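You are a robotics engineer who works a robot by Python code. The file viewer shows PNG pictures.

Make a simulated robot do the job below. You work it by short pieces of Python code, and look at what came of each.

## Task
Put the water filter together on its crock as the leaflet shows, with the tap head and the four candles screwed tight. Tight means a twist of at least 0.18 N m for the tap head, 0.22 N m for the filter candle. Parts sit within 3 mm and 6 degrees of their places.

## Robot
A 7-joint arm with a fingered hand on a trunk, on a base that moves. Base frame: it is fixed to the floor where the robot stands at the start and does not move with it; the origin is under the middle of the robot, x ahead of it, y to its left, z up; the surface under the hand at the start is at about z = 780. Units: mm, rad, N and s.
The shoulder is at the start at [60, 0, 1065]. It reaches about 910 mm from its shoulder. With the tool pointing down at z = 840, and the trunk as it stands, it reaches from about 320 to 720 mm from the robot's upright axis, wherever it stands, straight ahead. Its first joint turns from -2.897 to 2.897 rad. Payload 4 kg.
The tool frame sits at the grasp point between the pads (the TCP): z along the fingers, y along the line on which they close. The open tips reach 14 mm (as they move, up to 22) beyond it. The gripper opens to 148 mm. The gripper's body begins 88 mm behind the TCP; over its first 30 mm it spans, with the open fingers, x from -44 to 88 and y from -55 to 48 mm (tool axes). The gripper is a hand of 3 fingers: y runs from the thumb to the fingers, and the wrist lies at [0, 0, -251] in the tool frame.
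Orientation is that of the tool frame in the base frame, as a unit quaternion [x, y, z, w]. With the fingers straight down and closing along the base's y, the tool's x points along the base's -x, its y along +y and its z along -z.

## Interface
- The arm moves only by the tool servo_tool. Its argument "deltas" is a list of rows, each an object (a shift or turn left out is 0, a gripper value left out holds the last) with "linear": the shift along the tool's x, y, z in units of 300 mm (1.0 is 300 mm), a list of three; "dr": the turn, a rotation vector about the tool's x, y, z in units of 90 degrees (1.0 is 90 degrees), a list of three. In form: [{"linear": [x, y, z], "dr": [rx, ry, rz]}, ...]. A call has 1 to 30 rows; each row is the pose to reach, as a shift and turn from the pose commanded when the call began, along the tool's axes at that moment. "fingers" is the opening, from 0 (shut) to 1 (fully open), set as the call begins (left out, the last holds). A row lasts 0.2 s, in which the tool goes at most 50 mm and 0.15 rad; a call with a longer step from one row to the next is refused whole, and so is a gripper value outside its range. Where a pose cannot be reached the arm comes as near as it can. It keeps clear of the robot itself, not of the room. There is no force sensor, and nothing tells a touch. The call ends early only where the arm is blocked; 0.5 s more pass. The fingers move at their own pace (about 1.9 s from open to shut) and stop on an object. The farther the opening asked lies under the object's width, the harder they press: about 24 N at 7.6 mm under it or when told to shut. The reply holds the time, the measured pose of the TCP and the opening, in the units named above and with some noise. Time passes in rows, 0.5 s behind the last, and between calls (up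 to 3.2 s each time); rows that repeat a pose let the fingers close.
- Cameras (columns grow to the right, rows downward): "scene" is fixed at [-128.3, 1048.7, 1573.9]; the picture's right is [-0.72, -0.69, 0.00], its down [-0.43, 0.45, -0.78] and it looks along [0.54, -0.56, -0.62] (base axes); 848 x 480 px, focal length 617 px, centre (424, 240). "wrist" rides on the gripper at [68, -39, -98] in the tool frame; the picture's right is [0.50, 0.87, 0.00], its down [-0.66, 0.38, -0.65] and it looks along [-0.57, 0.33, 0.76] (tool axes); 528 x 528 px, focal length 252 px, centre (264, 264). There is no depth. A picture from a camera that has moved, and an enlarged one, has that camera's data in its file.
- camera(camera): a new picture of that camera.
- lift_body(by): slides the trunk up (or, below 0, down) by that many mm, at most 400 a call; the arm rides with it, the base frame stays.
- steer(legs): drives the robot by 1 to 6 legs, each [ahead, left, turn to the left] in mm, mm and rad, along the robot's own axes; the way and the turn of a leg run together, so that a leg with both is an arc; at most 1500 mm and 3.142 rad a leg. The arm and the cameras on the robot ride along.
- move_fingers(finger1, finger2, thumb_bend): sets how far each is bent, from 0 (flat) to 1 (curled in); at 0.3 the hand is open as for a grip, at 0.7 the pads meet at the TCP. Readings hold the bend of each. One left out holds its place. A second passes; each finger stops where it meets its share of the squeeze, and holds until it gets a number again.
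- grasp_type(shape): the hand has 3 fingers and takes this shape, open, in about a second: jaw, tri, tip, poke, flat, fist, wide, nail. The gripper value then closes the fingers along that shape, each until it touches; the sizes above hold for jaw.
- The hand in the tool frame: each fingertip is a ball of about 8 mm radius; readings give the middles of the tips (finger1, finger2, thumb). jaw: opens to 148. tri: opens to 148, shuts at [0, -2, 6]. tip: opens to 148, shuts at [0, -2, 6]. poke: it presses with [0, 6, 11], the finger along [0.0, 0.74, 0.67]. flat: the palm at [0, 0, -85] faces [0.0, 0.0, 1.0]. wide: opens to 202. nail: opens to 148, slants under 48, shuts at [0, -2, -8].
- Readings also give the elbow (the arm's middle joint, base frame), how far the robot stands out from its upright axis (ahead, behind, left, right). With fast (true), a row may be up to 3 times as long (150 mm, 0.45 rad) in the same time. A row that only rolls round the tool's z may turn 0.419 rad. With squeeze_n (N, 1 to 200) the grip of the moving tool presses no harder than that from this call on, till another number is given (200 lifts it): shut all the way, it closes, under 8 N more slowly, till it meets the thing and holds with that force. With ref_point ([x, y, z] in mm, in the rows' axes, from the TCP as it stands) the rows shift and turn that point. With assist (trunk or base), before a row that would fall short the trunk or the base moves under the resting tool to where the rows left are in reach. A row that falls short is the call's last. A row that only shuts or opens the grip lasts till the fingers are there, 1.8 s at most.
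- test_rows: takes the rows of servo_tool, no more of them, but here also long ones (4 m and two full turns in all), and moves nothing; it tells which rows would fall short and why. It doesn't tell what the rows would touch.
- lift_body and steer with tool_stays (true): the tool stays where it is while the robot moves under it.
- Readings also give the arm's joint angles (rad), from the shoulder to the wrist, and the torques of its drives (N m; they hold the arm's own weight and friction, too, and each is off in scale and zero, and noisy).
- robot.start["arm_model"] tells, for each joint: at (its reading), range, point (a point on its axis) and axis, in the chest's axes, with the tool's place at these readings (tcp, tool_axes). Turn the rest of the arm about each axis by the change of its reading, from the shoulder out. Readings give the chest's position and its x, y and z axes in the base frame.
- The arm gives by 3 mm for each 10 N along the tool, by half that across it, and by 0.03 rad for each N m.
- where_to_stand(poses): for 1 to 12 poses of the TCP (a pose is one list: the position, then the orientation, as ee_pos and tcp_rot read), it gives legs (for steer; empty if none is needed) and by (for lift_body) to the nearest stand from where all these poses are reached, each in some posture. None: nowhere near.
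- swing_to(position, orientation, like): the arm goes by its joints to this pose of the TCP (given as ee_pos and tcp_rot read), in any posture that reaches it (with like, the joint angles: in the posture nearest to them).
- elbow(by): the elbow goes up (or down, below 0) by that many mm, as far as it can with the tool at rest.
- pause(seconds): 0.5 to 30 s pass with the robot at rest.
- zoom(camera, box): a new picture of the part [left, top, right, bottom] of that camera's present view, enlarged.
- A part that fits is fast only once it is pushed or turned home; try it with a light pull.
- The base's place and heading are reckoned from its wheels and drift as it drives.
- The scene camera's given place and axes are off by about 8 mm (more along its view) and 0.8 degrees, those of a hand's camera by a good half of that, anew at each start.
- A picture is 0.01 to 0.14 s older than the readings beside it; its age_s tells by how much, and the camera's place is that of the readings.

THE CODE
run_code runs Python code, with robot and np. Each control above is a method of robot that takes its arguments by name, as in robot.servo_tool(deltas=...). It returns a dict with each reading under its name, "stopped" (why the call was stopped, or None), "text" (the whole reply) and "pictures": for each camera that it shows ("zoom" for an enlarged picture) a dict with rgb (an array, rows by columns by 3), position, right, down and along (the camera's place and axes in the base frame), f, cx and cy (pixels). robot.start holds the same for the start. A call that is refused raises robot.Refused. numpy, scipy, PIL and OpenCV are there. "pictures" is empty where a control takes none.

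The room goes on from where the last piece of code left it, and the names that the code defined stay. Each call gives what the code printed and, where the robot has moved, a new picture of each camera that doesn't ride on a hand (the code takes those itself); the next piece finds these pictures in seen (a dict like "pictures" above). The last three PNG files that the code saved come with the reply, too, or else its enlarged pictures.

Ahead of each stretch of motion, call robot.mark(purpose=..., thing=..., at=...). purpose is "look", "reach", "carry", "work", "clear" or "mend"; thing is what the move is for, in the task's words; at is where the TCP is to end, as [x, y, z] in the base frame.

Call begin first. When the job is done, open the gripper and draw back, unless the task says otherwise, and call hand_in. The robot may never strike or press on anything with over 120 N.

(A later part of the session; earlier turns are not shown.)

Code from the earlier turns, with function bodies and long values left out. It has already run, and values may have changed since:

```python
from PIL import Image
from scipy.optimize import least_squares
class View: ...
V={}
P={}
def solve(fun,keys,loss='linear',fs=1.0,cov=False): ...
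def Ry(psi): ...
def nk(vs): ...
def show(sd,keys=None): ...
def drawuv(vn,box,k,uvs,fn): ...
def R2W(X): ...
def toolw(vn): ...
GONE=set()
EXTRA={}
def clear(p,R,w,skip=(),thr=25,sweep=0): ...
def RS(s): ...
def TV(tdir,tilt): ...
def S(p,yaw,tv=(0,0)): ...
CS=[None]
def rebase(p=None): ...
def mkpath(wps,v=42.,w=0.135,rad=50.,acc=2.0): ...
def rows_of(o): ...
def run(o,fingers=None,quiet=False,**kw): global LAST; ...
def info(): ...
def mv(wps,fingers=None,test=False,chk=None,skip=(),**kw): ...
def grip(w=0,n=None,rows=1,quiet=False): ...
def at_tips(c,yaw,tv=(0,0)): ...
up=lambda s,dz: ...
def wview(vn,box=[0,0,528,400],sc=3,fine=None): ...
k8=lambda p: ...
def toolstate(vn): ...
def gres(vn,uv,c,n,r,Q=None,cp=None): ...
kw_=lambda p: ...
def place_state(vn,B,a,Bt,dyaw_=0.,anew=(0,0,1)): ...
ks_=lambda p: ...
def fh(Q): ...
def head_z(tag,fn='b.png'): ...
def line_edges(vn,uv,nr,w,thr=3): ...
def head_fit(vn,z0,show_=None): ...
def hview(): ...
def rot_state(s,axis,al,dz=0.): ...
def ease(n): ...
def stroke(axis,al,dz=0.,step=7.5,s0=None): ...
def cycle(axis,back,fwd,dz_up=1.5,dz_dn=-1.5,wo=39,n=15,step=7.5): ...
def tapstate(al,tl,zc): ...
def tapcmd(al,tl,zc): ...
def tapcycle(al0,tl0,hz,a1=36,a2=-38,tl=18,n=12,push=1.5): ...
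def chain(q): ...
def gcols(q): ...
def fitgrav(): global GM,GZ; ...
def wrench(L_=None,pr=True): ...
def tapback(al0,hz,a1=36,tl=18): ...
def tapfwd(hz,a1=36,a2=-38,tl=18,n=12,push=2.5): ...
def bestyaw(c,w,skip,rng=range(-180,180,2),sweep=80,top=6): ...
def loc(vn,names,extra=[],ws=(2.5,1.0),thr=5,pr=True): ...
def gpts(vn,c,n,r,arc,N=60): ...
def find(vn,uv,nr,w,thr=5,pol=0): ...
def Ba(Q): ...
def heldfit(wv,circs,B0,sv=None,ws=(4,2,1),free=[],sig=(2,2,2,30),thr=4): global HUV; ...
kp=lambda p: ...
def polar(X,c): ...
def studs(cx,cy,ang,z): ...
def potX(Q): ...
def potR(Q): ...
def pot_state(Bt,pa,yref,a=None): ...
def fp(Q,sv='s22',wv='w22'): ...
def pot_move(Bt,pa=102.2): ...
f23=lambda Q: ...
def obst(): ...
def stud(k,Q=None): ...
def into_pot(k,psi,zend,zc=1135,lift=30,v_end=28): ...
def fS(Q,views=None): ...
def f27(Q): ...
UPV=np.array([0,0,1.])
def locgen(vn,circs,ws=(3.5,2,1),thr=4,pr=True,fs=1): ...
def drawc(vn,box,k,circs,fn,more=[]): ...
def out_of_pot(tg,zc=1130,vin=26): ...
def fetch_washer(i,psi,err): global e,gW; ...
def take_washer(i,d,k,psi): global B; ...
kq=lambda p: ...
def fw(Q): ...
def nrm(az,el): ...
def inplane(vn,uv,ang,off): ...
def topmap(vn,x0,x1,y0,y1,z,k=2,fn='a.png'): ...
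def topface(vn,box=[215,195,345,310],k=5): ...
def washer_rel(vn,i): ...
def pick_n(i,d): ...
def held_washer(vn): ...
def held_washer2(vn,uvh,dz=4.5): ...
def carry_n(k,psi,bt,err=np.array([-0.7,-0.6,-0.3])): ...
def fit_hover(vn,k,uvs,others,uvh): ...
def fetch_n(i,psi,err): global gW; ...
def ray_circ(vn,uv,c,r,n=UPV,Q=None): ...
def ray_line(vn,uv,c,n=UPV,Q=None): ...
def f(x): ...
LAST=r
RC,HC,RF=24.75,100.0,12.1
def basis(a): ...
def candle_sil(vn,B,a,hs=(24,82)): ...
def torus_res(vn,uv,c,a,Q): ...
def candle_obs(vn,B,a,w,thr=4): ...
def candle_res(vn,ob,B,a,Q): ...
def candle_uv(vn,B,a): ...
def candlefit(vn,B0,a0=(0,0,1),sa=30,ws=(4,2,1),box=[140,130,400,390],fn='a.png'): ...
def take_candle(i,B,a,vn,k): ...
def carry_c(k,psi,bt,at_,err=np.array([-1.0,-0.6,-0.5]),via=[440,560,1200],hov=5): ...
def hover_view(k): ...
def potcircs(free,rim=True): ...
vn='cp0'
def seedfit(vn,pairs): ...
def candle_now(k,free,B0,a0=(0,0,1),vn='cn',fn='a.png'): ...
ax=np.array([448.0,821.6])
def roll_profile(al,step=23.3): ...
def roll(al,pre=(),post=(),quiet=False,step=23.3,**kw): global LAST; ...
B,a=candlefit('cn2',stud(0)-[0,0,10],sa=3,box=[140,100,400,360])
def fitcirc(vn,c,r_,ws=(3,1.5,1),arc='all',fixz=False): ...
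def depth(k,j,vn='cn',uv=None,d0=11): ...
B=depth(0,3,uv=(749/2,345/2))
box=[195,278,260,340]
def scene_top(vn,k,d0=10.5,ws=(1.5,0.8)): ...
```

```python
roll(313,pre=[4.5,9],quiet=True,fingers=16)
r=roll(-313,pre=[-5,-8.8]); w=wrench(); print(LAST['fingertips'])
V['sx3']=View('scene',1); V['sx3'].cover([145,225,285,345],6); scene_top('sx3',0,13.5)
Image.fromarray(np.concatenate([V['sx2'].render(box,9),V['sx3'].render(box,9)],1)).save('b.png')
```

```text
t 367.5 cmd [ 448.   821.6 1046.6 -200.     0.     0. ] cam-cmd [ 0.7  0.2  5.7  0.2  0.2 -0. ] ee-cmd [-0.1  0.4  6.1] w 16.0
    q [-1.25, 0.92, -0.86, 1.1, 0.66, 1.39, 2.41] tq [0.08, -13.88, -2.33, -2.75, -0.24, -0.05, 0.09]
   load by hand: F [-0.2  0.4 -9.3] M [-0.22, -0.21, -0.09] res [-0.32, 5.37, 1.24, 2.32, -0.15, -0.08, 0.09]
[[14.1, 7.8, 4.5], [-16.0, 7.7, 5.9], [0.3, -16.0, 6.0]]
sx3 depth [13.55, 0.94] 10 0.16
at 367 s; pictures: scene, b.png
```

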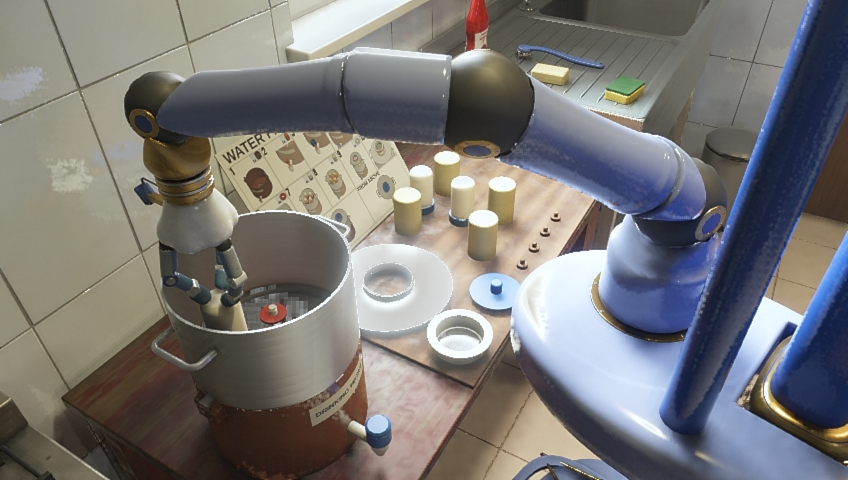

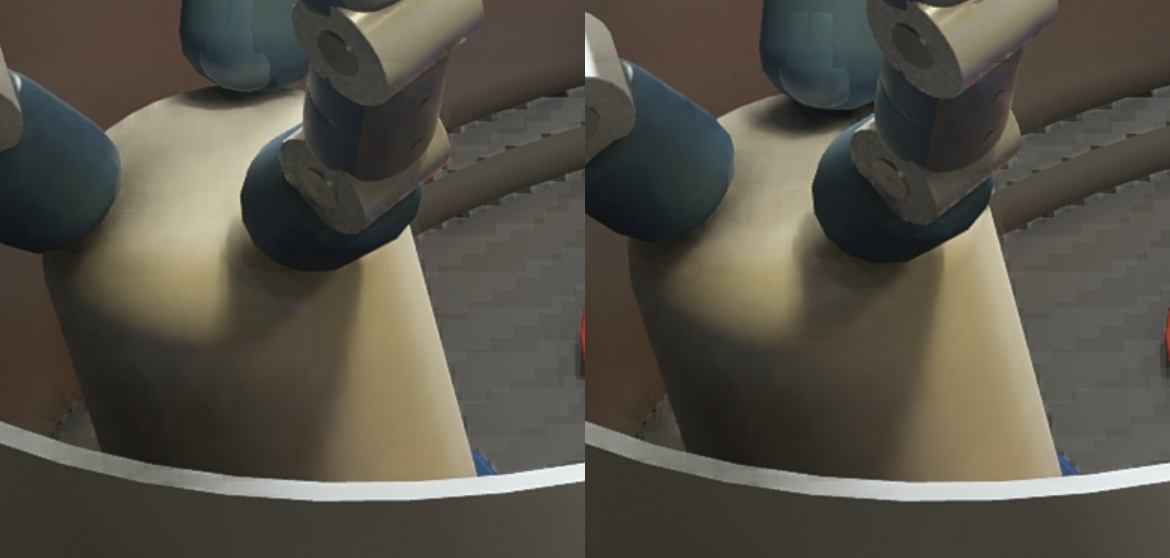

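```python
def to_side(k,psi,ax,top=1040.0,lean=4,w=54,test=False):
    c=CS[0].copy(); tv=TV(57+90*k+180,lean); e_=at_tips([ax[0],ax[1],top-19],psi,tv)
    wps=[(up(c,7),5),(S([e_[0],e_[1],top+19],c[3]+(psi-c[3])*0.85,tv*0.8),10),(S([e_[0],e_[1],top+12],psi,tv),8),(e_,8)]
    return mv(wps,fingers=w,chk=w,rad=[3,3,3],skip=['floor','board'],test=test)
def tighten(k,al=-17,n=8):
    r=grip(0,n,quiet=True); print('grip',r['width'],'tq7',r['joint torques'][6])
    c=CS[0]; ctr=c[:3]+RS(c)[:,2]*5.8
    run(stroke(ctr,al,step=4.5)); w=wrench(); print(LAST['fingertips']); return w
o=to_side(0,-144,ax,test=True); print(o.round(1))
```

```text
rows 14 clear {'pot': (-6.3, 'th1', [448.0, 822.0, 1047.0])}
every row is in reach
fingertips at the last pose, as now bent (base frame): [[459.0, 831.0, 1022.0], [436.0, 814.0, 1019.0], [435.0, 843.0, 1021.0]]
[[ 448.   821.6 1047.7 -200.     0.     0. ]
 [ 448.   821.6 1051.3 -199.6    0.    -0. ]
 [ 448.   821.5 1053.9 -192.5    0.4   -0.3]
 [ 447.9  821.5 1055.1 -185.2    0.8   -0.5]
 [ 447.9  821.4 1056.1 -178.     1.2   -0.8]
 [ 447.9  821.4 1056.9 -170.8    1.6   -1.1]
 [ 447.8  821.3 1057.4 -163.6    2.1   -1.3]
 [ 447.8  821.3 1057.5 -156.3    2.5   -1.6]
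 [ 447.8  821.3 1056.2 -149.1    2.9   -1.9]
 [ 447.8  821.3 1049.2 -144.     3.4   -2.2]
 [ 447.8  821.3 1041.8 -144.     3.4   -2.2]
 [ 447.8  821.3 1034.3 -144.     3.4   -2.2]
 [ 447.8  821.3 1028.7 -144.     3.4   -2.2]
 [ 447.8  821.3 1026.8 -144.     3.4   -2.2]]
at 367 s; pictures: scene
```

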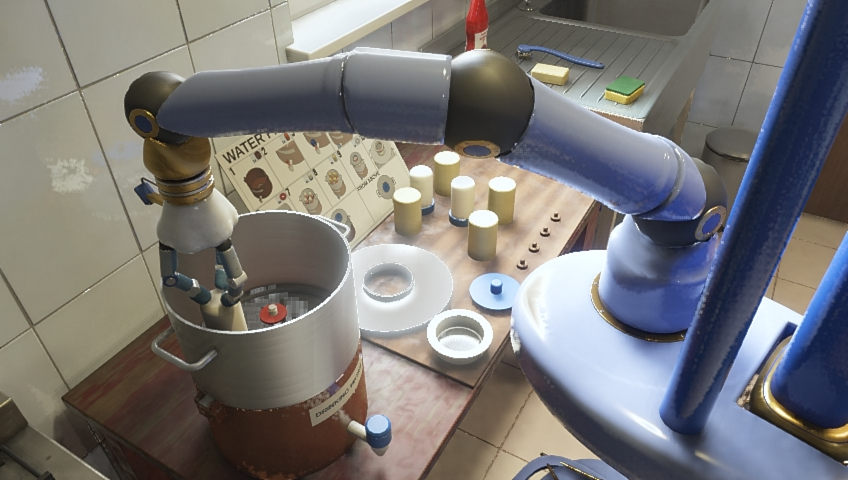

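```python
def to_side(k,psi,ax,top=1040.0,lean=4,w=54):
    c=CS[0].copy(); tv=TV(57+90*k+180,lean); e_=at_tips([ax[0],ax[1],top-19],psi,tv)
    roll(psi-c[3],pre=[4.5,top+17-c[2]],quiet=True)
    o=np.array([S([e_[0],e_[1],top+17],psi,tv*0.4),S([e_[0],e_[1],top+15],psi,tv*0.85)]+[S([e_[0],e_[1],z],psi,tv) for z in (top+9,top+1,top-7,e_[2]+1.5,e_[2])])
    return run(o,fingers=w)
to_side(0,-144,ax); wrench()
w=tighten(0)
V['sx4']=View('scene',1); V['sx4'].cover([145,225,285,345],6); Image.fromarray(V['sx4'].render([145,225,285,345],7)).save('b.png')
```

```text
t 370.9 cmd [ 447.8  821.3 1026.8 -144.     3.4   -2.2] cam-cmd [-1.5  1.6  2.6  0.1 -0.3 -0. ] ee-cmd [-0.3 -1.   1.8] w 52.9
    q [-1.21, 0.83, -0.68, 1.24, 0.54, 1.18, 1.46] tq [-0.06, -18.93, -2.94, -5.3, -0.08, -0.04, 0.0]
   load by hand: F [-1.3 -0.7  0. ] M [0.14, -0.34, -0.01] res [-0.46, -0.24, -0.11, 0.21, -0.03, 0.0, -0.0]
grip 45.1 tq7 -0.05
t 373.3 cmd [ 447.7  821.3 1026.8 -161.     2.6   -3.1] cam-cmd [-1.5  0.2  1.2  0.7  0.   0.1] ee-cmd [-1.4 -1.2  0.8] w 45.3
    q [-1.25, 0.84, -0.73, 1.25, 0.57, 1.18, 1.74] tq [0.4, -16.9, -3.09, -4.84, -0.12, -0.1, 0.31]
   load by hand: F [ 0.4  1.  -2.4] M [-0.34, -0.06, -0.33] res [0.0, 1.72, 0.03, 0.56, -0.05, -0.05, 0.31]
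[[27.1, 13.5, 7.0], [-24.7, 15.8, 6.4], [0.0, -31.3, 5.5]]
at 373 s; pictures: scene, b.png
```

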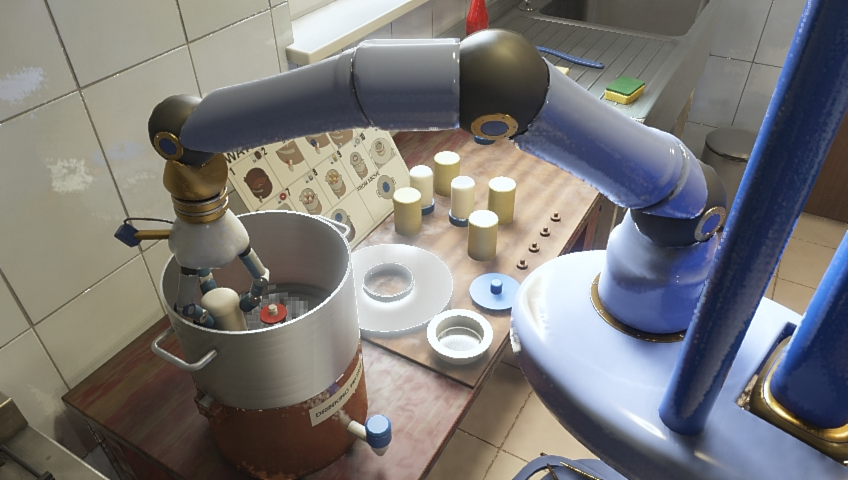

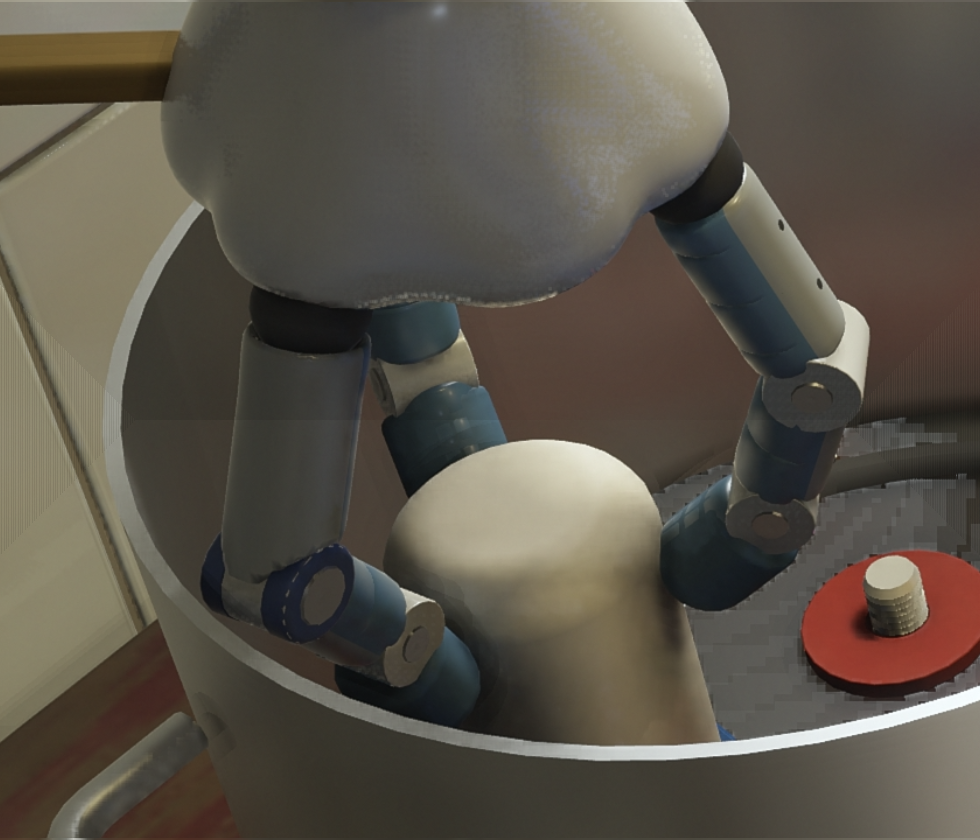

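```python
c=CS[0]; ctr=c[:3]+RS(c)[:,2]*5.8; o=stroke(ctr,-7,step=3.5); print([clear(s[:3]+[-1,-0.5,1],RS(s),45)[:1] for s in o])
run(o,fingers=0,squeeze_n=12); w=wrench(); print(LAST['fingertips'])
```

```text
[[(2.1, 'pot', 'th0')], [(0.8, 'pot', 'th0')], [(0.0, 'pot', 'th0')]]
t 374.2 cmd [ 447.7  821.4 1026.8 -168.     2.2   -3.4] cam-cmd [0.4 2.  1.9 0.8 0.1 0.1] ee-cmd [-0.4  0.3  0. ] w 44.9
    q [-1.26, 0.85, -0.76, 1.25, 0.58, 1.19, 1.86] tq [0.6, -17.88, -3.27, -5.19, 0.14, -0.07, 0.4]
   load by hand: F [ 0.5  1.1 -0.9] M [-0.16, 0.15, -0.4] res [0.2, 0.75, -0.02, 0.16, 0.22, -0.02, 0.4]
[[26.0, 14.0, 5.1], [-23.0, 13.3, 5.2], [-0.5, -29.8, 4.3]]
at 374 s; pictures: scene
```

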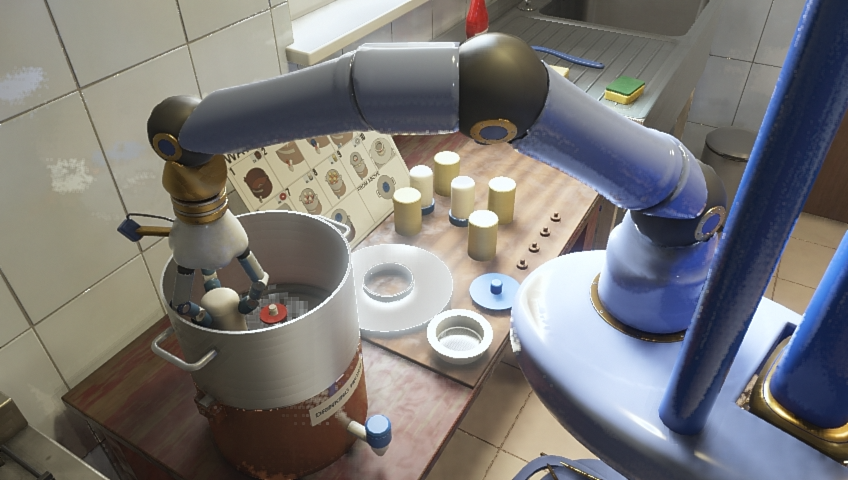

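```python
bestyaw([P['C2x'],P['C2y'],875],62,['C2'],rng=range(-140,40,4))
EXTRA['c0']=(stud(0)[0],stud(0)[1],0,24.75,1040)
def leave_to(tg,back=13,fingers=53,chk=60,skip=(),test=True,w2=None,vin=26):
    s0_=CS[0]; inw=np.r_[P['Qx']-s0_[0],P['Qy']-s0_[1],0]; inw/=np.linalg.norm(inw); y1=s0_[3]+back; psi=tg[3]
    wps=[(S(s0_[:3]+[0,0,4],s0_[3]+back*0.7,s0_[4:]),4),(S(s0_[:3]+[0,0,30],y1,s0_[4:]),14),S(np.r_[s0_[:2]+inw[:2]*15,1135],y1+(psi-y1)*0.1),S([(s0_[0]+tg[0])/2,500,1125],(y1+psi)/2),up(tg,110),(up(tg,40),vin),(tg,12)]
    return mv(wps,test=test,chk=chk,rad=[2,12,30,90,60,10],skip=list(skip)+['floor','board'])
```

```text
(28.9, -96, [(28.9, 'S1', 'th2')])
(28.6, 24, [(28.6, 'S1', 'f12')])
(3.5, -40, [(3.5, 'S1', 'th2'), (21.5, 'C3', 'f21')])
at 374 s; pictures: none, as the robot has not moved
```

```python
def fetch_c(i,psi,back=13,err=np.array([0.3,0.3,2.0,0,0,0])):
    global vn,B,a
    gC=S([P[f'C{i}x'],P[f'C{i}y'],879.3],psi); tg=up(gC-err,18)
    robot.mark(purpose='reach',thing='filter candle',at=gC[:3].round().tolist())
    o=leave_to(tg,back=back,chk=53,skip=[f'C{i}','c0','c1','c2','c3']); run(o,fingers=53)
    vn=f'c{i}'; wview(vn,[140,100,400,360],3)
    B,a=candlefit(vn,np.array([P[f'C{i}x'],P[f'C{i}y'],792.5]),sa=4,ws=(5,2.5,1),box=[140,100,400,360]); print(toolstate(vn))
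def take_candle(i,B,a,vn,k):
    pt,Rt=toolw(vn); want=B+a*85.5; d=want-pt
    mv([(CS[0]+[d[0],d[1],-5,0,0,0],5),(CS[0]+np.r_[d,0,0,0],7)],rad=3,quiet=True,fingers=58); r=grip(0,10,quiet=True); print(r['width'],r['fingertips']); assert 42<r['width']<50
    GONE.add(f'C{i}')
    robot.mark(purpose='carry',thing='filter candle',at=np.r_[stud(k)[:2],1032].round().tolist())
fetch_c(2,-96)
```

```text
rows 27 clear {'pot': (-2.5, 'th0', [448.0, 821.0, 1027.0])}
every row is in reach
fingertips at the last pose, as now bent (base frame): [[552.0, 256.0, 892.0], [549.0, 207.0, 892.0], [507.0, 235.0, 892.0]]
t 379.8 cmd [536.3 223.2 895.3 -96.    0.    0. ] cam-cmd [ 0.9  0.7  1.3 -0.1 -0.4 -0. ] ee-cmd [ 0.3 -0.5  1. ] w 53.7
    q [-0.04, 0.84, -0.53, 1.64, 0.54, 0.82, -0.62] tq [0.56, -18.4, -2.14, -4.64, 0.0, 0.03, 0.01]
   candle B [537.8 222.5 793. ] tilt mrad [ 2.7 -0.4] sd [0.1 0.1 0.2 1.8 2.1] n 35 28 [30, 30] med 0.12
[537.3 223.9 896.6 -96.1  -0.4  -0. ]
at 380 s; pictures: scene, a.png
```

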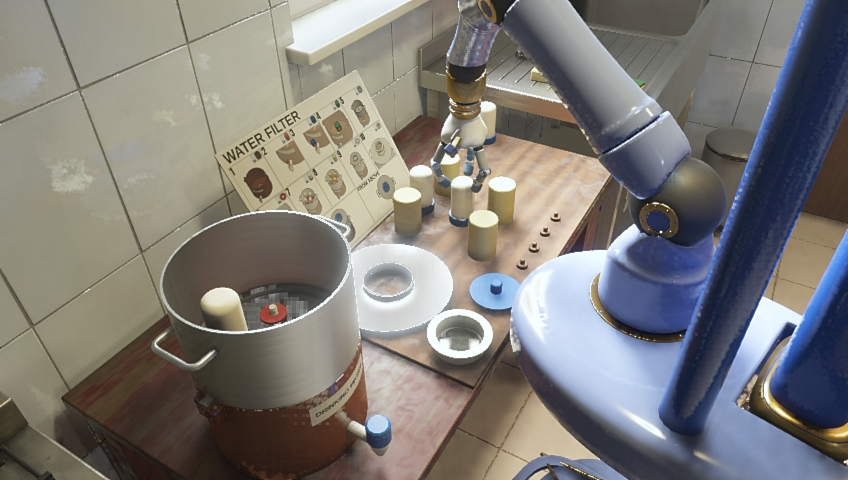

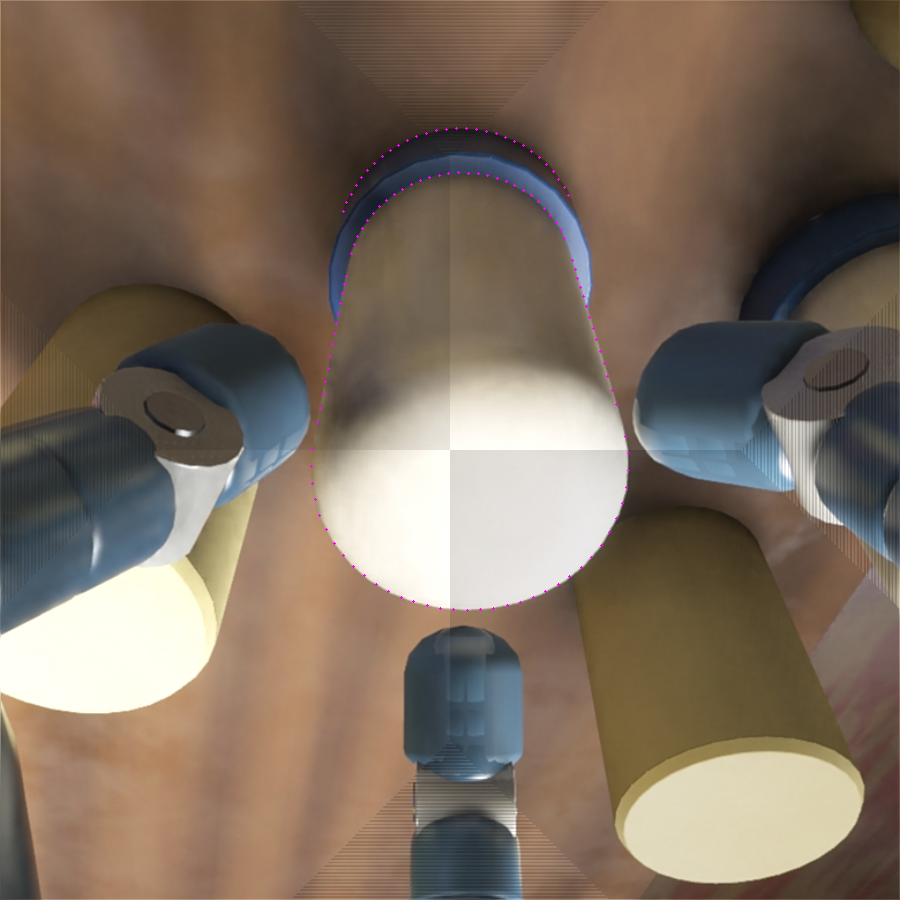

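```python
take_candle(2,B,a,vn,1)
def inhand(vn='hc'):
    wview(vn,[140,100,400,360],2.1); pt,Rt=toolw(vn); B,a=candlefit(vn,pt+Rt[:,2]*86,-Rt[:,2],box=[140,100,400,360]); bt,at_=Rt.T@(B-pt),Rt.T@a; print(bt,np.round(at_,4).tolist()); return bt,at_
def carry_c(k,psi,bt,at_,err=np.array([-1.0,-1.0,-0.7]),via=[440,560,1200],hov=4):
    st_=stud(k); R0=Ry(psi); aw=R0@at_; tv=np.degrees(np.array([aw[1],-aw[0]]))
    e_=S([0,0,0],psi,tv); e_[:3]=st_+[0,0,hov]-RS(e_)@bt-err; s0_=CS[0]; q=np.array([P['Qx'],P['Qy']]); m=q+(e_[:2]-q)*0.7
    wps=[(up(s0_,15),10),(up(s0_,105),32),S([s0_[0]-5,s0_[1]+30,1120],s0_[3]+(psi-s0_[3])*0.2),S(via,s0_[3]+(psi-s0_[3])*0.65),S(np.r_[m,1195],psi-(psi-s0_[3])*0.08,tv),(S(np.r_[e_[:2],1120],psi,tv),34),(up(e_,18),26),(e_,9)]
    o=mv(wps,test=True,chk=47,rad=[6,30,60,70,30,20,8],skip=['floor','board'])
    b=np.array([s[:3]+RS(s)@bt for s in o]); rr=np.hypot(b[:,0]-q[0],b[:,1]-q[1]); near=(rr>114.5-34)&(rr<117.6+75); m1=(b[near,2]-1081.5).min()
    m2=min([np.hypot(b[b[:,2]<v[4]+5,0]-v[0],b[b[:,2]<v[4]+5,1]-v[1]).min()-28.4-v[3] for n,v in obst().items() if n[0] in 'cCS' and (b[:,2]<v[4]+5).any()])
    print('base over rim',m1,'base to others',m2); assert m1>12 and m2>8
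    return o
bt,at_=inhand()
o=carry_c(1,68,bt,at_,via=[420,560,1200]); run(o); W0=wrench(); vn=hover_view(1)
```

```text
46.4 [[27.4, 15.1, 6.0], [-26.1, 14.5, 4.9], [-0.2, -30.5, 4.9]]
   candle B [537.2 223.2 793.2] tilt mrad [ 5.  -5.7] sd [0.1 0.1 0.2 2.1 2.9] n 36 24 [30, 30] med 0.13
[ 1.2 -0.8 86.8] [-0.0112, 0.0078, -0.9999]
rows 32 clear {'pot': (3.2, 'f21', [369.0, 806.0, 1045.0])}
every row is in reach
fingertips at the last pose, as now bent (base frame): [[341.0, 794.0, 1038.0], [361.0, 843.0, 1040.0], [394.0, 802.0, 1039.0]]
base over rim 29.06233383129097 base to others 24.875450404165683
t 389.6 cmd [ 368.6  805.8 1044.7   68.     0.8    0.2] cam-cmd [ 2.1  2.1 -0.1  0.1  0.2  0. ] ee-cmd [ 1.2  0.7 -0.9] w 46.4
    q [-0.86, 0.57, 0.09, 1.47, -0.04, 1.09, -1.8] tq [-0.2, -17.45, 0.45, -6.53, -0.09, 0.16, 0.05]
   load by hand: F [-0.3  0.5  2.3] M [-0.28, -0.04, -0.05] res [-0.6, -0.92, -0.32, -0.65, -0.02, 0.14, 0.05]
at 390 s; pictures: scene, a.png, b.png
```

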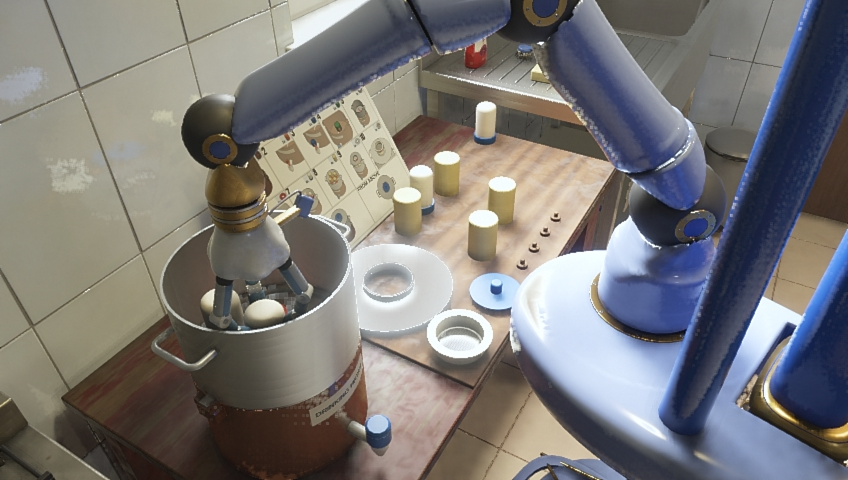

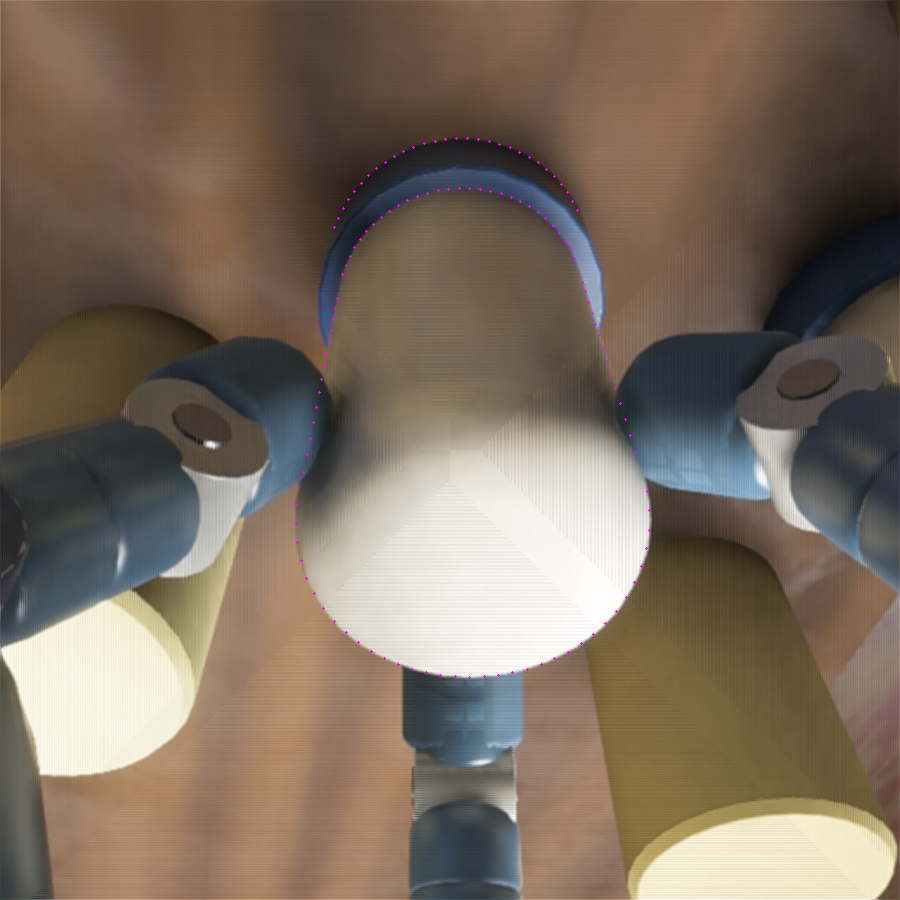

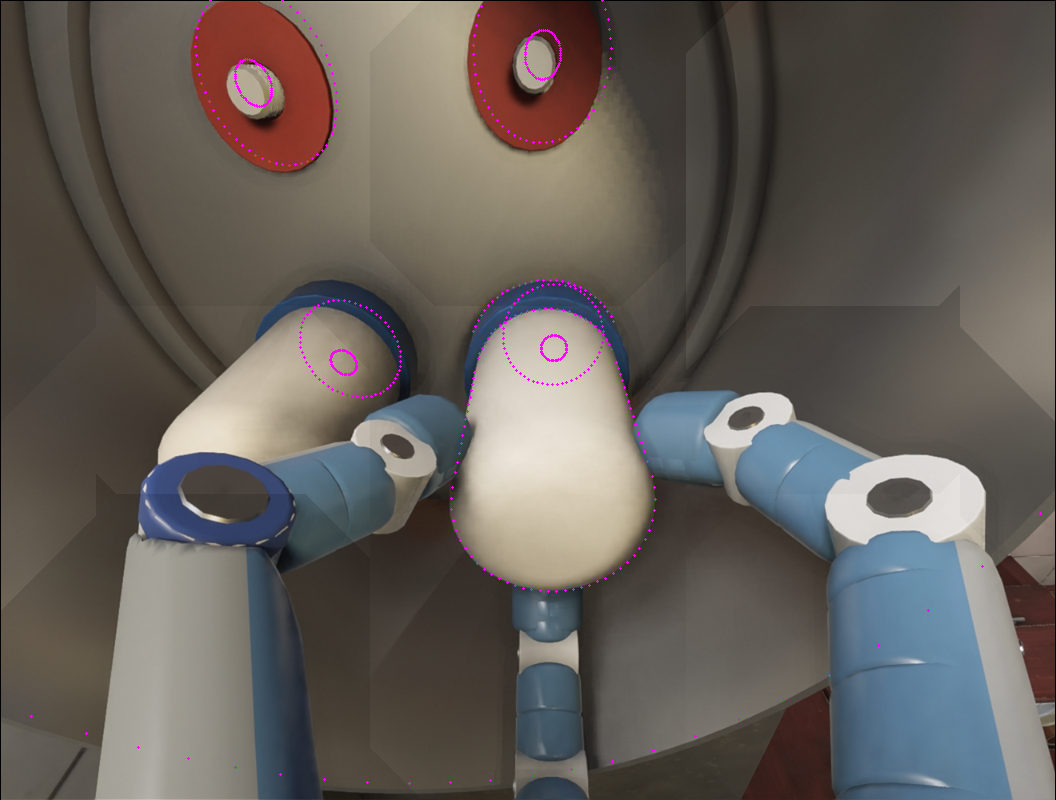

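```python
DEP=13.0
def potfit(vn,free,done,ws=(2.5,1.3,1),pr=True,rim=None):
    for w in ws:
        so=[(j,find(vn,*gpts(vn,stud(j),UPV,4.95,'all'),w,4)) for j in free]; so=[(j,e) for j,e in so if len(e)>5]
        co=[(j,candle_obs(vn,stud(j)-[0,0,DEP],UPV,w)) for j in done]
        ro=[(r_,find(vn,*gpts(vn,np.array([P['Qx'],P['Qy'],1081.5]),UPV,r_,rim,N=160),w*1.5,4)) for r_ in (114.5,117.6)] if rim else []
        def f(Q): return np.concatenate([gres(vn,e,stud(j),UPV,4.95,Q)/0.6 for j,e in so]+[candle_res(vn,ob,stud(j)-[0,0,DEP],UPV,Q)/0.8 for j,ob in co]+[gres(vn,e,np.array([P['Qx'],P['Qy'],1081.5]),UPV,r_,Q)/1.5 for r_,e in ro if len(e)])
        sd=solve(f,nk([vn]),loss='cauchy')
    if pr: show(sd); print('   ',[(j,len(e),np.median(np.abs(gres(vn,e,stud(j),UPV,4.95))).round(2)) for j,e in so],[(j,len(candle_res(vn,ob,stud(j)-[0,0,DEP],UPV,P)),np.median(np.abs(candle_res(vn,ob,stud(j)-[0,0,DEP],UPV,P))).round(2)) for j,ob in co])
    e=toolstate(vn)-CS[0]; print('   tool-cmd',e); return e
def potdraw(vn,free,done,more=[],fn='b.png'):
    L_=list(more)
    for j in done: L_+=candle_uv(vn,stud(j)-[0,0,DEP],UPV)
    drawc(vn,[0,0,528,400],2,[(stud(j),4.95,'all') for j in free]+[([P['Qx'],P['Qy'],1081.5],114.5,'all')],fn,more=L_)
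seedfit(vn,[(stud(3),(246/2,90/2)),(stud(2),(535/2,65/2))])
e=potfit(vn,[2,3],[0])
pt,Rt=toolw(vn); B,a=candlefit(vn,pt+Rt@bt,Rt@at_,fn=None); print('stud-B',stud(1)-B,'in hand',Rt.T@(B-pt))
potdraw(vn,[2,3],[0],candle_uv(vn,B,a))
```

```text
cp1_x=-1.4±0.4, cp1_y=-2.2±0.4, cp1_z=-0.9±0.2, cp1_rx=-0.5±1.8, cp1_ry=3.4±1.9, cp1_rz=1.2±0.7
    [(2, 60, np.float64(0.06)), (3, 60, np.float64(0.09))] [(0, 85, np.float64(0.16))]
   tool-cmd [ 0.2 -0.2 -1.   0.1  0.2  0.2]
   candle B [368.2 805.9 957.1] tilt mrad [ 12.3 -13.9] sd [0.1 0.1 0.2 1.4 2.6] n 37 19 [30, 30] med 0.12
stud-B [-0.6 -1.3 -3.9] in hand [ 1.1 -0.4 86.6]
at 390 s; pictures: b.png
```

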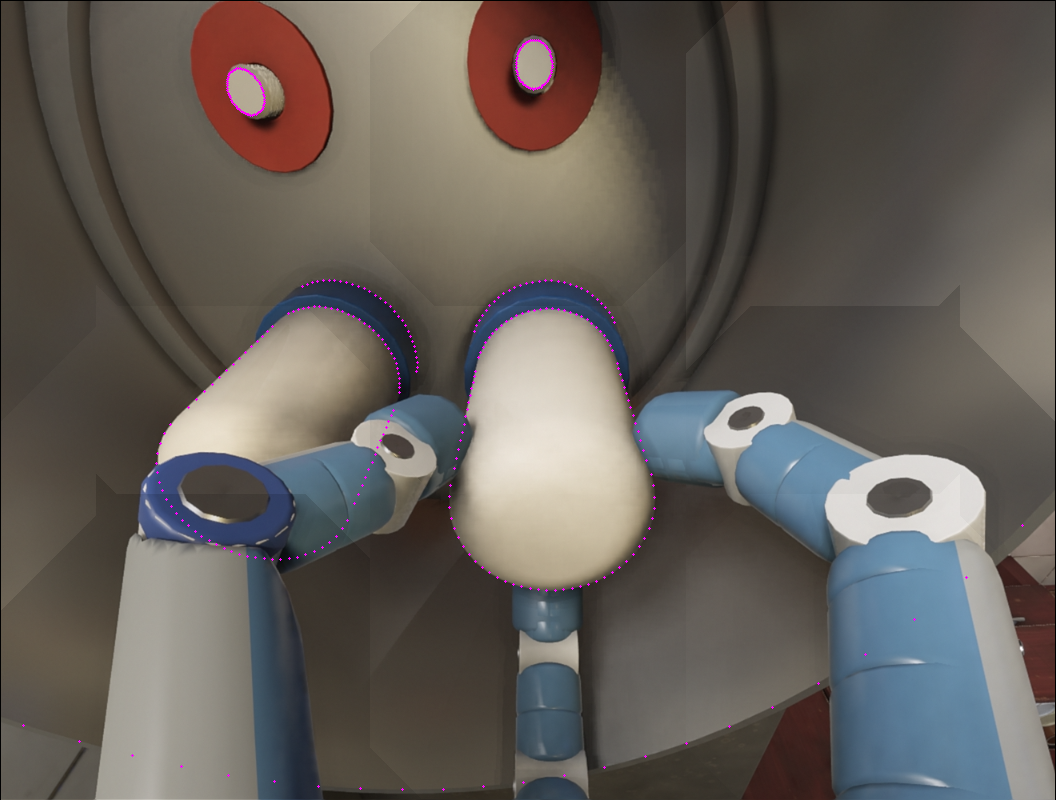

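```python
def seat_c(k,B,a):
    d=stud(k)-B; c=CS[0]+[d[0],d[1],d[2],0,0,0]; t=-a[:2]*86
    f=lambda z,y,s:c+[t[0]*s,t[1]*s,z,y,0,0]
    o=np.array([f(2.5,0,0),f(0.7,0,0),f(-1.8,0,0),f(-4.3,-1,0.4),f(-6.5,-4,0.8),f(-8.2,-9,1),f(-9,-15,1),f(-9.3,-20,1),f(-9.3,-22,1)])
    run(o); return wrench()
w=seat_c(1,B,a)
wview('cn',[60,0,400,330],2.6); e=potfit('cn',[2,3],[0],ws=(3.5,2,1)); B,a=candlefit('cn',stud(1)-[0,0,8],box=[60,0,400,340]); print(B-stud(1))
```

```text
t 391.6 cmd [ 367.   805.7 1031.5   46.     0.8    0.2] cam-cmd [ 1.1  0.1  1.1  0.1 -0.1 -0.2] ee-cmd [ 0.5 -0.7 -0.6] w 47.1
    q [-0.92, 0.58, 0.01, 1.5, 0.0, 1.06, -1.44] tq [-1.15, -15.06, 0.83, -4.89, 0.47, 0.61, 0.02]
   load by hand: F [-2.   0.9 -1.5] M [-0.34, 0.32, -0.02] res [-1.55, 1.53, 0.36, 0.93, 0.55, 0.59, 0.02]
cn_x=-0.2±0.3, cn_y=-0.3±0.4, cn_z=-1.1±0.3, cn_rx=0.4±1.9, cn_ry=2.8±1.9, cn_rz=3.3±0.8
    [(2, 60, np.float64(0.09)), (3, 60, np.float64(0.09))] [(0, 68, np.float64(0.11))]
   tool-cmd [ 0.4 -0.1 -0.1  0.2 -0.  -0. ]
   candle B [367.4 804.5 945.3] tilt mrad [2.2 0.6] sd [0.1 0.1 0.2 1.3 2.8] n 36 18 [30, 30] med 0.13
[-0.2 -0.  -7.8]
at 392 s; pictures: scene, a.png
```

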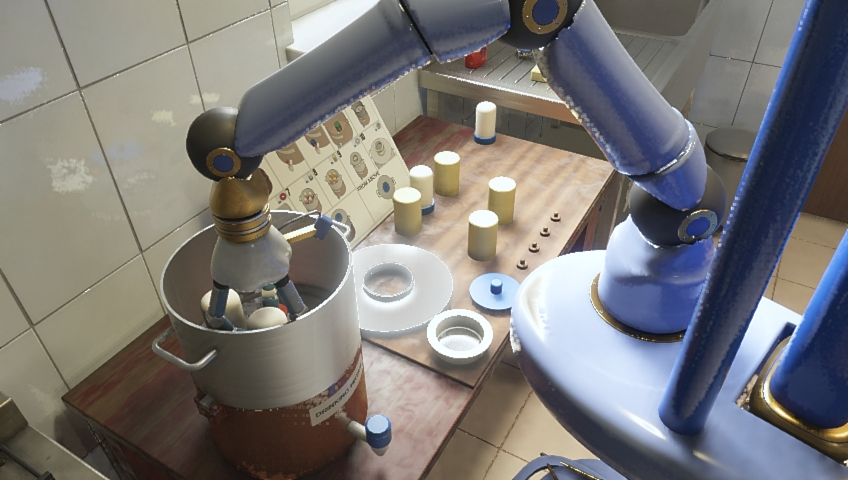

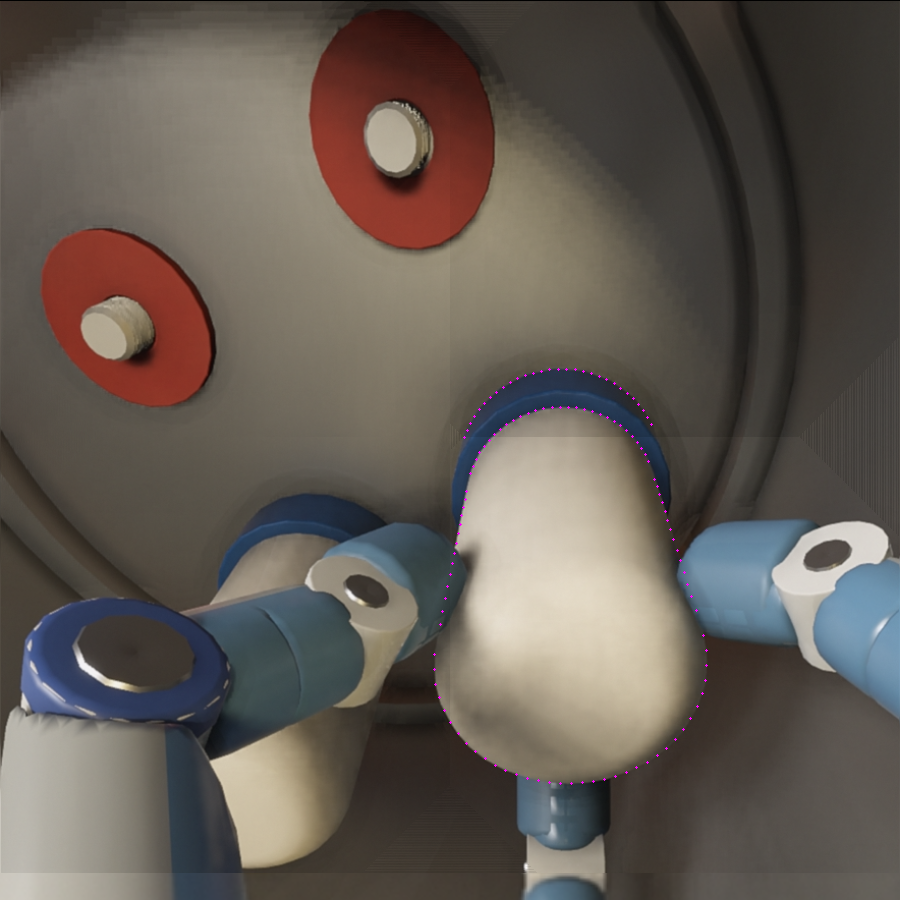

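```python
def onto_dome(ax,top,ytop=113):
    c=CS[0].copy(); y=c[3]
    o=np.array([c,S([*(c[:2]+ax)/2,c[2]+6],y+6,c[4:]/2),S([*ax,c[2]+17],y+12),S([*ax,top+14],y+16),S([*ax,top+16],y+20)])
    run(o,fingers=53,quiet=True)
    return roll(ytop-CS[0][3],pre=[0,0],quiet=True,fingers=16,squeeze_n=24)
def run_down(k,ax,top,yend,n=4,ytop=113,ybot=-200,box=None):
    onto_dome(ax,top,ytop)
    for i in range(n):
        z=max(top-1.39*i,1040.3)+5.2; dz=z-CS[0][2]
        roll((yend if i==n-1 else ybot)-CS[0][3],pre=[dz*0.55,dz],quiet=True); w=wrench(pr=False)
        s=''
        if box is not None:
            V['sx']=View('scene',1); V['sx'].cover(box,6); V[f'sx{i}']=V['sx']
            try: scene_top('sx',k,953.1+100-top+1.39*(i+1)+0.5)
            except Exception as e: print(e)
        print(i,'F',w[:3].round(1),'tq7',LAST['joint torques'][6],'z',R2W(LAST['ee_pos'])[2].round(1),'q7',LAST['joint angles'][6])
        if i<n-1: roll(ytop-CS[0][3],pre=[4.5,9],quiet=True)
robot.mark(purpose='work',thing='filter candle',at=np.r_[stud(1)[:2],1050].round().tolist())
ax=stud(1)[:2]-[0.3,-0.2]
run_down(1,ax,1045.2,-174,box=[225,270,305,340])
Image.fromarray(np.concatenate([V[f'sx{i}'].render([235,285,295,335],5) for i in range(4)],1)).save('b.png')
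```

```text
sx depth [9.81, 0.12] 12 0.24
0 F [ -0.3   3.3 -12.5] tq7 0.08 z 1055.2 q7 2.445
sx depth [11.27, 0.08] 11 0.51
1 F [  0.4   2.2 -12. ] tq7 0.08 z 1054.6 q7 2.421
sx depth [12.75, 0.04] 11 0.26
2 F [  2.2   4.3 -10.9] tq7 0.09 z 1052.0 q7 2.419
sx depth [13.54, 0.07] 21 0.7
3 F [ 0.5 -0.8 -9.8] tq7 0.18 z 1049.4 q7 1.997
at 423 s; pictures: scene, b.png
```

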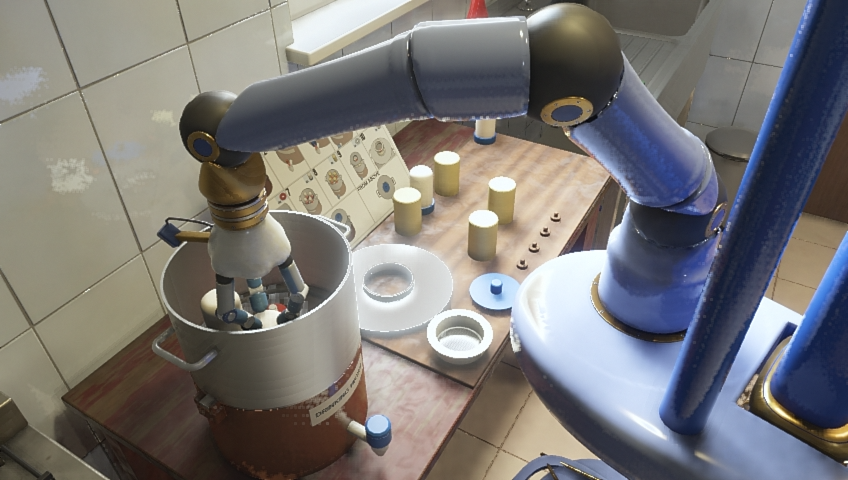

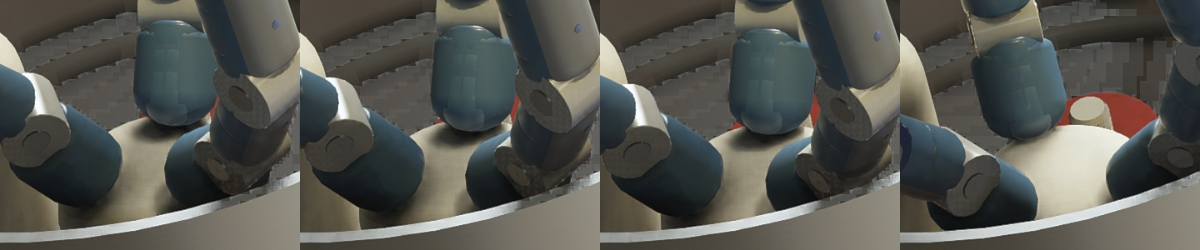

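```python
def to_side(k,psi,ax,top=1040.0,lean=4,w=54):
    c=CS[0].copy(); tv=TV(57+90*k+180,lean); e_=at_tips([ax[0],ax[1],top-20],psi,tv)
    if abs(psi-c[3])>3: roll(psi-c[3],pre=[4.5,top+15-c[2]],quiet=True)
    o=np.array([S([e_[0],e_[1],top+13],psi,tv*0.3),S([e_[0],e_[1],top+14],psi,tv*0.7)]+[S([e_[0],e_[1],z],psi,tv) for z in (top+10,top+2,top-7,e_[2]+1.5,e_[2])])
    return run(o,fingers=w)
def tighten(k,al=-21,n=12):
    r=grip(0,n,quiet=True); print('grip',r['width'],'tq7',r['joint torques'][6])
    c=CS[0]; ctr=c[:3]+RS(c)[:,2]*5.8; o=stroke(ctr,al,step=4.5); print(clear(o[-1][:3],RS(o[-1]),45,skip=[f'c{k}'])[:2])
    run(o); w=wrench(); print(LAST['fingertips']); return w
to_side(1,-174,ax); wrench()
w=tighten(1)
```

```text
t 424.9 cmd [ 367.6  804.5 1025.8 -174.     2.2    3.4] cam-cmd [ 0.1  0.3  0.9  0.1 -0.4  0.2] ee-cmd [-0.4 -1.1  0.6] w 54.1
    q [-1.43, 0.74, -0.83, 1.48, 0.64, 1.2, 1.94] tq [0.03, -15.73, -3.33, -5.37, -0.01, 0.0, 0.05]
   load by hand: F [ 0.4  1.4 -0.6] M [-0.32, 0.03, -0.03] res [-0.37, 0.85, -0.07, -0.22, 0.01, -0.08, 0.05]
grip 46.1 tq7 -0.08
[(2.2, 'pot', 'f20'), (23.2, 'hd02', 'th0')]
t 427.3 cmd [ 367.5  804.4 1025.8 -195.     3.2    2.4] cam-cmd [-0.5  1.7  2.2  0.9 -0.5  0.2] ee-cmd [-0.1  0.9  0.1] w 46.2
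    q [-1.47, 0.76, -0.89, 1.51, 0.69, 1.19, 2.26] tq [2.24, -16.61, -6.15, -5.2, -0.28, -0.59, 0.47]
   load by hand: F [ 3.  -1.3  1.6] M [0.11, -0.03, -0.48] res [1.84, -0.25, -2.6, -0.15, -0.27, -0.64, 0.47]
[[28.2, 13.7, 6.2], [-22.7, 15.9, 4.5], [-0.4, -29.9, 6.2]]
at 427 s; pictures: scene
```

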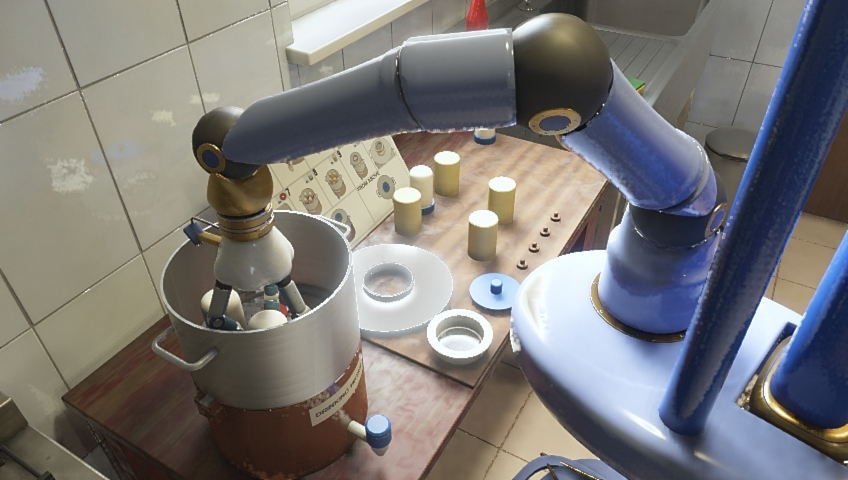

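```python
EXTRA['c1']=(stud(1)[0],stud(1)[1],0,24.75,1040)
bestyaw([P['C3x'],P['C3y'],873],58,['C3'],rng=range(-120,20,4))
sc=[(min([c[0] for c in clear(at_tips([P['C3x'],P['C3y'],873],p)[:3],Ry(p),58,skip=['C3','board'],sweep=80,thr=30)]+[30]),p) for p in range(-110,-20,5)]
print(sc); psi=max(sc)[1]
fetch_c(3,psi,back=10)
```

```text
(19.9, -84, [(19.9, 'S3', 'f22'), (19.9, 'S4', 'f12')])
(14.2, 16, [(14.2, 'S3', 'th2'), (25.5, 'S4', 'f12')])
(13.3, 0, [(13.3, 'S3', 'th2'), (13.6, 'S4', 'f12')])
(13.3, 4, [(13.3, 'S3', 'th2'), (16.6, 'S4', 'f12')])
(9.5, -116, [(9.5, 'S3', 'f22'), (17.4, 'S4', 'th2')])
[(9.6, -110), (10.3, -105), (11.7, -100), (13.7, -95), (16.2, -90), (19.2, -85), (16.9, -80), (13.3, -75), (9.9, -70), (6.8, -65), (4.1, -60), (1.9, -55), (0.4, -50), (-0.5, -45), (-0.7, -40), (-0.7, -35), (-0.4, -30), (0.5, -25)]
rows 27 clear {'pot': (0.3, 'f20', [368.0, 804.0, 1026.0])}
every row is in reach
fingertips at the last pose, as now bent (base frame): [[642.0, 289.0, 890.0], [649.0, 239.0, 892.0], [601.0, 257.0, 891.0]]
t 433.0 cmd [630.7 250.9 895.3 -85.    0.    0. ] cam-cmd [ 0.7  0.8  2.6 -0.1 -0.3  0.2] ee-cmd [0.3 0.1 2.4] w 52.7
    q [-0.04, 1.05, -0.53, 1.18, 0.52, 1.04, -0.61] tq [0.2, -21.17, -2.51, -5.05, -0.09, 0.0, -0.02]
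   candle B [632.1 250.8 793.2] tilt mrad [ 2.  -2.1] sd [0.1 0.1 0.2 1.8 2.1] n 36 24 [29, 30] med 0.08
[631.4 251.7 897.9 -85.1  -0.3   0.2]
at 433 s; pictures: scene, a.png
```

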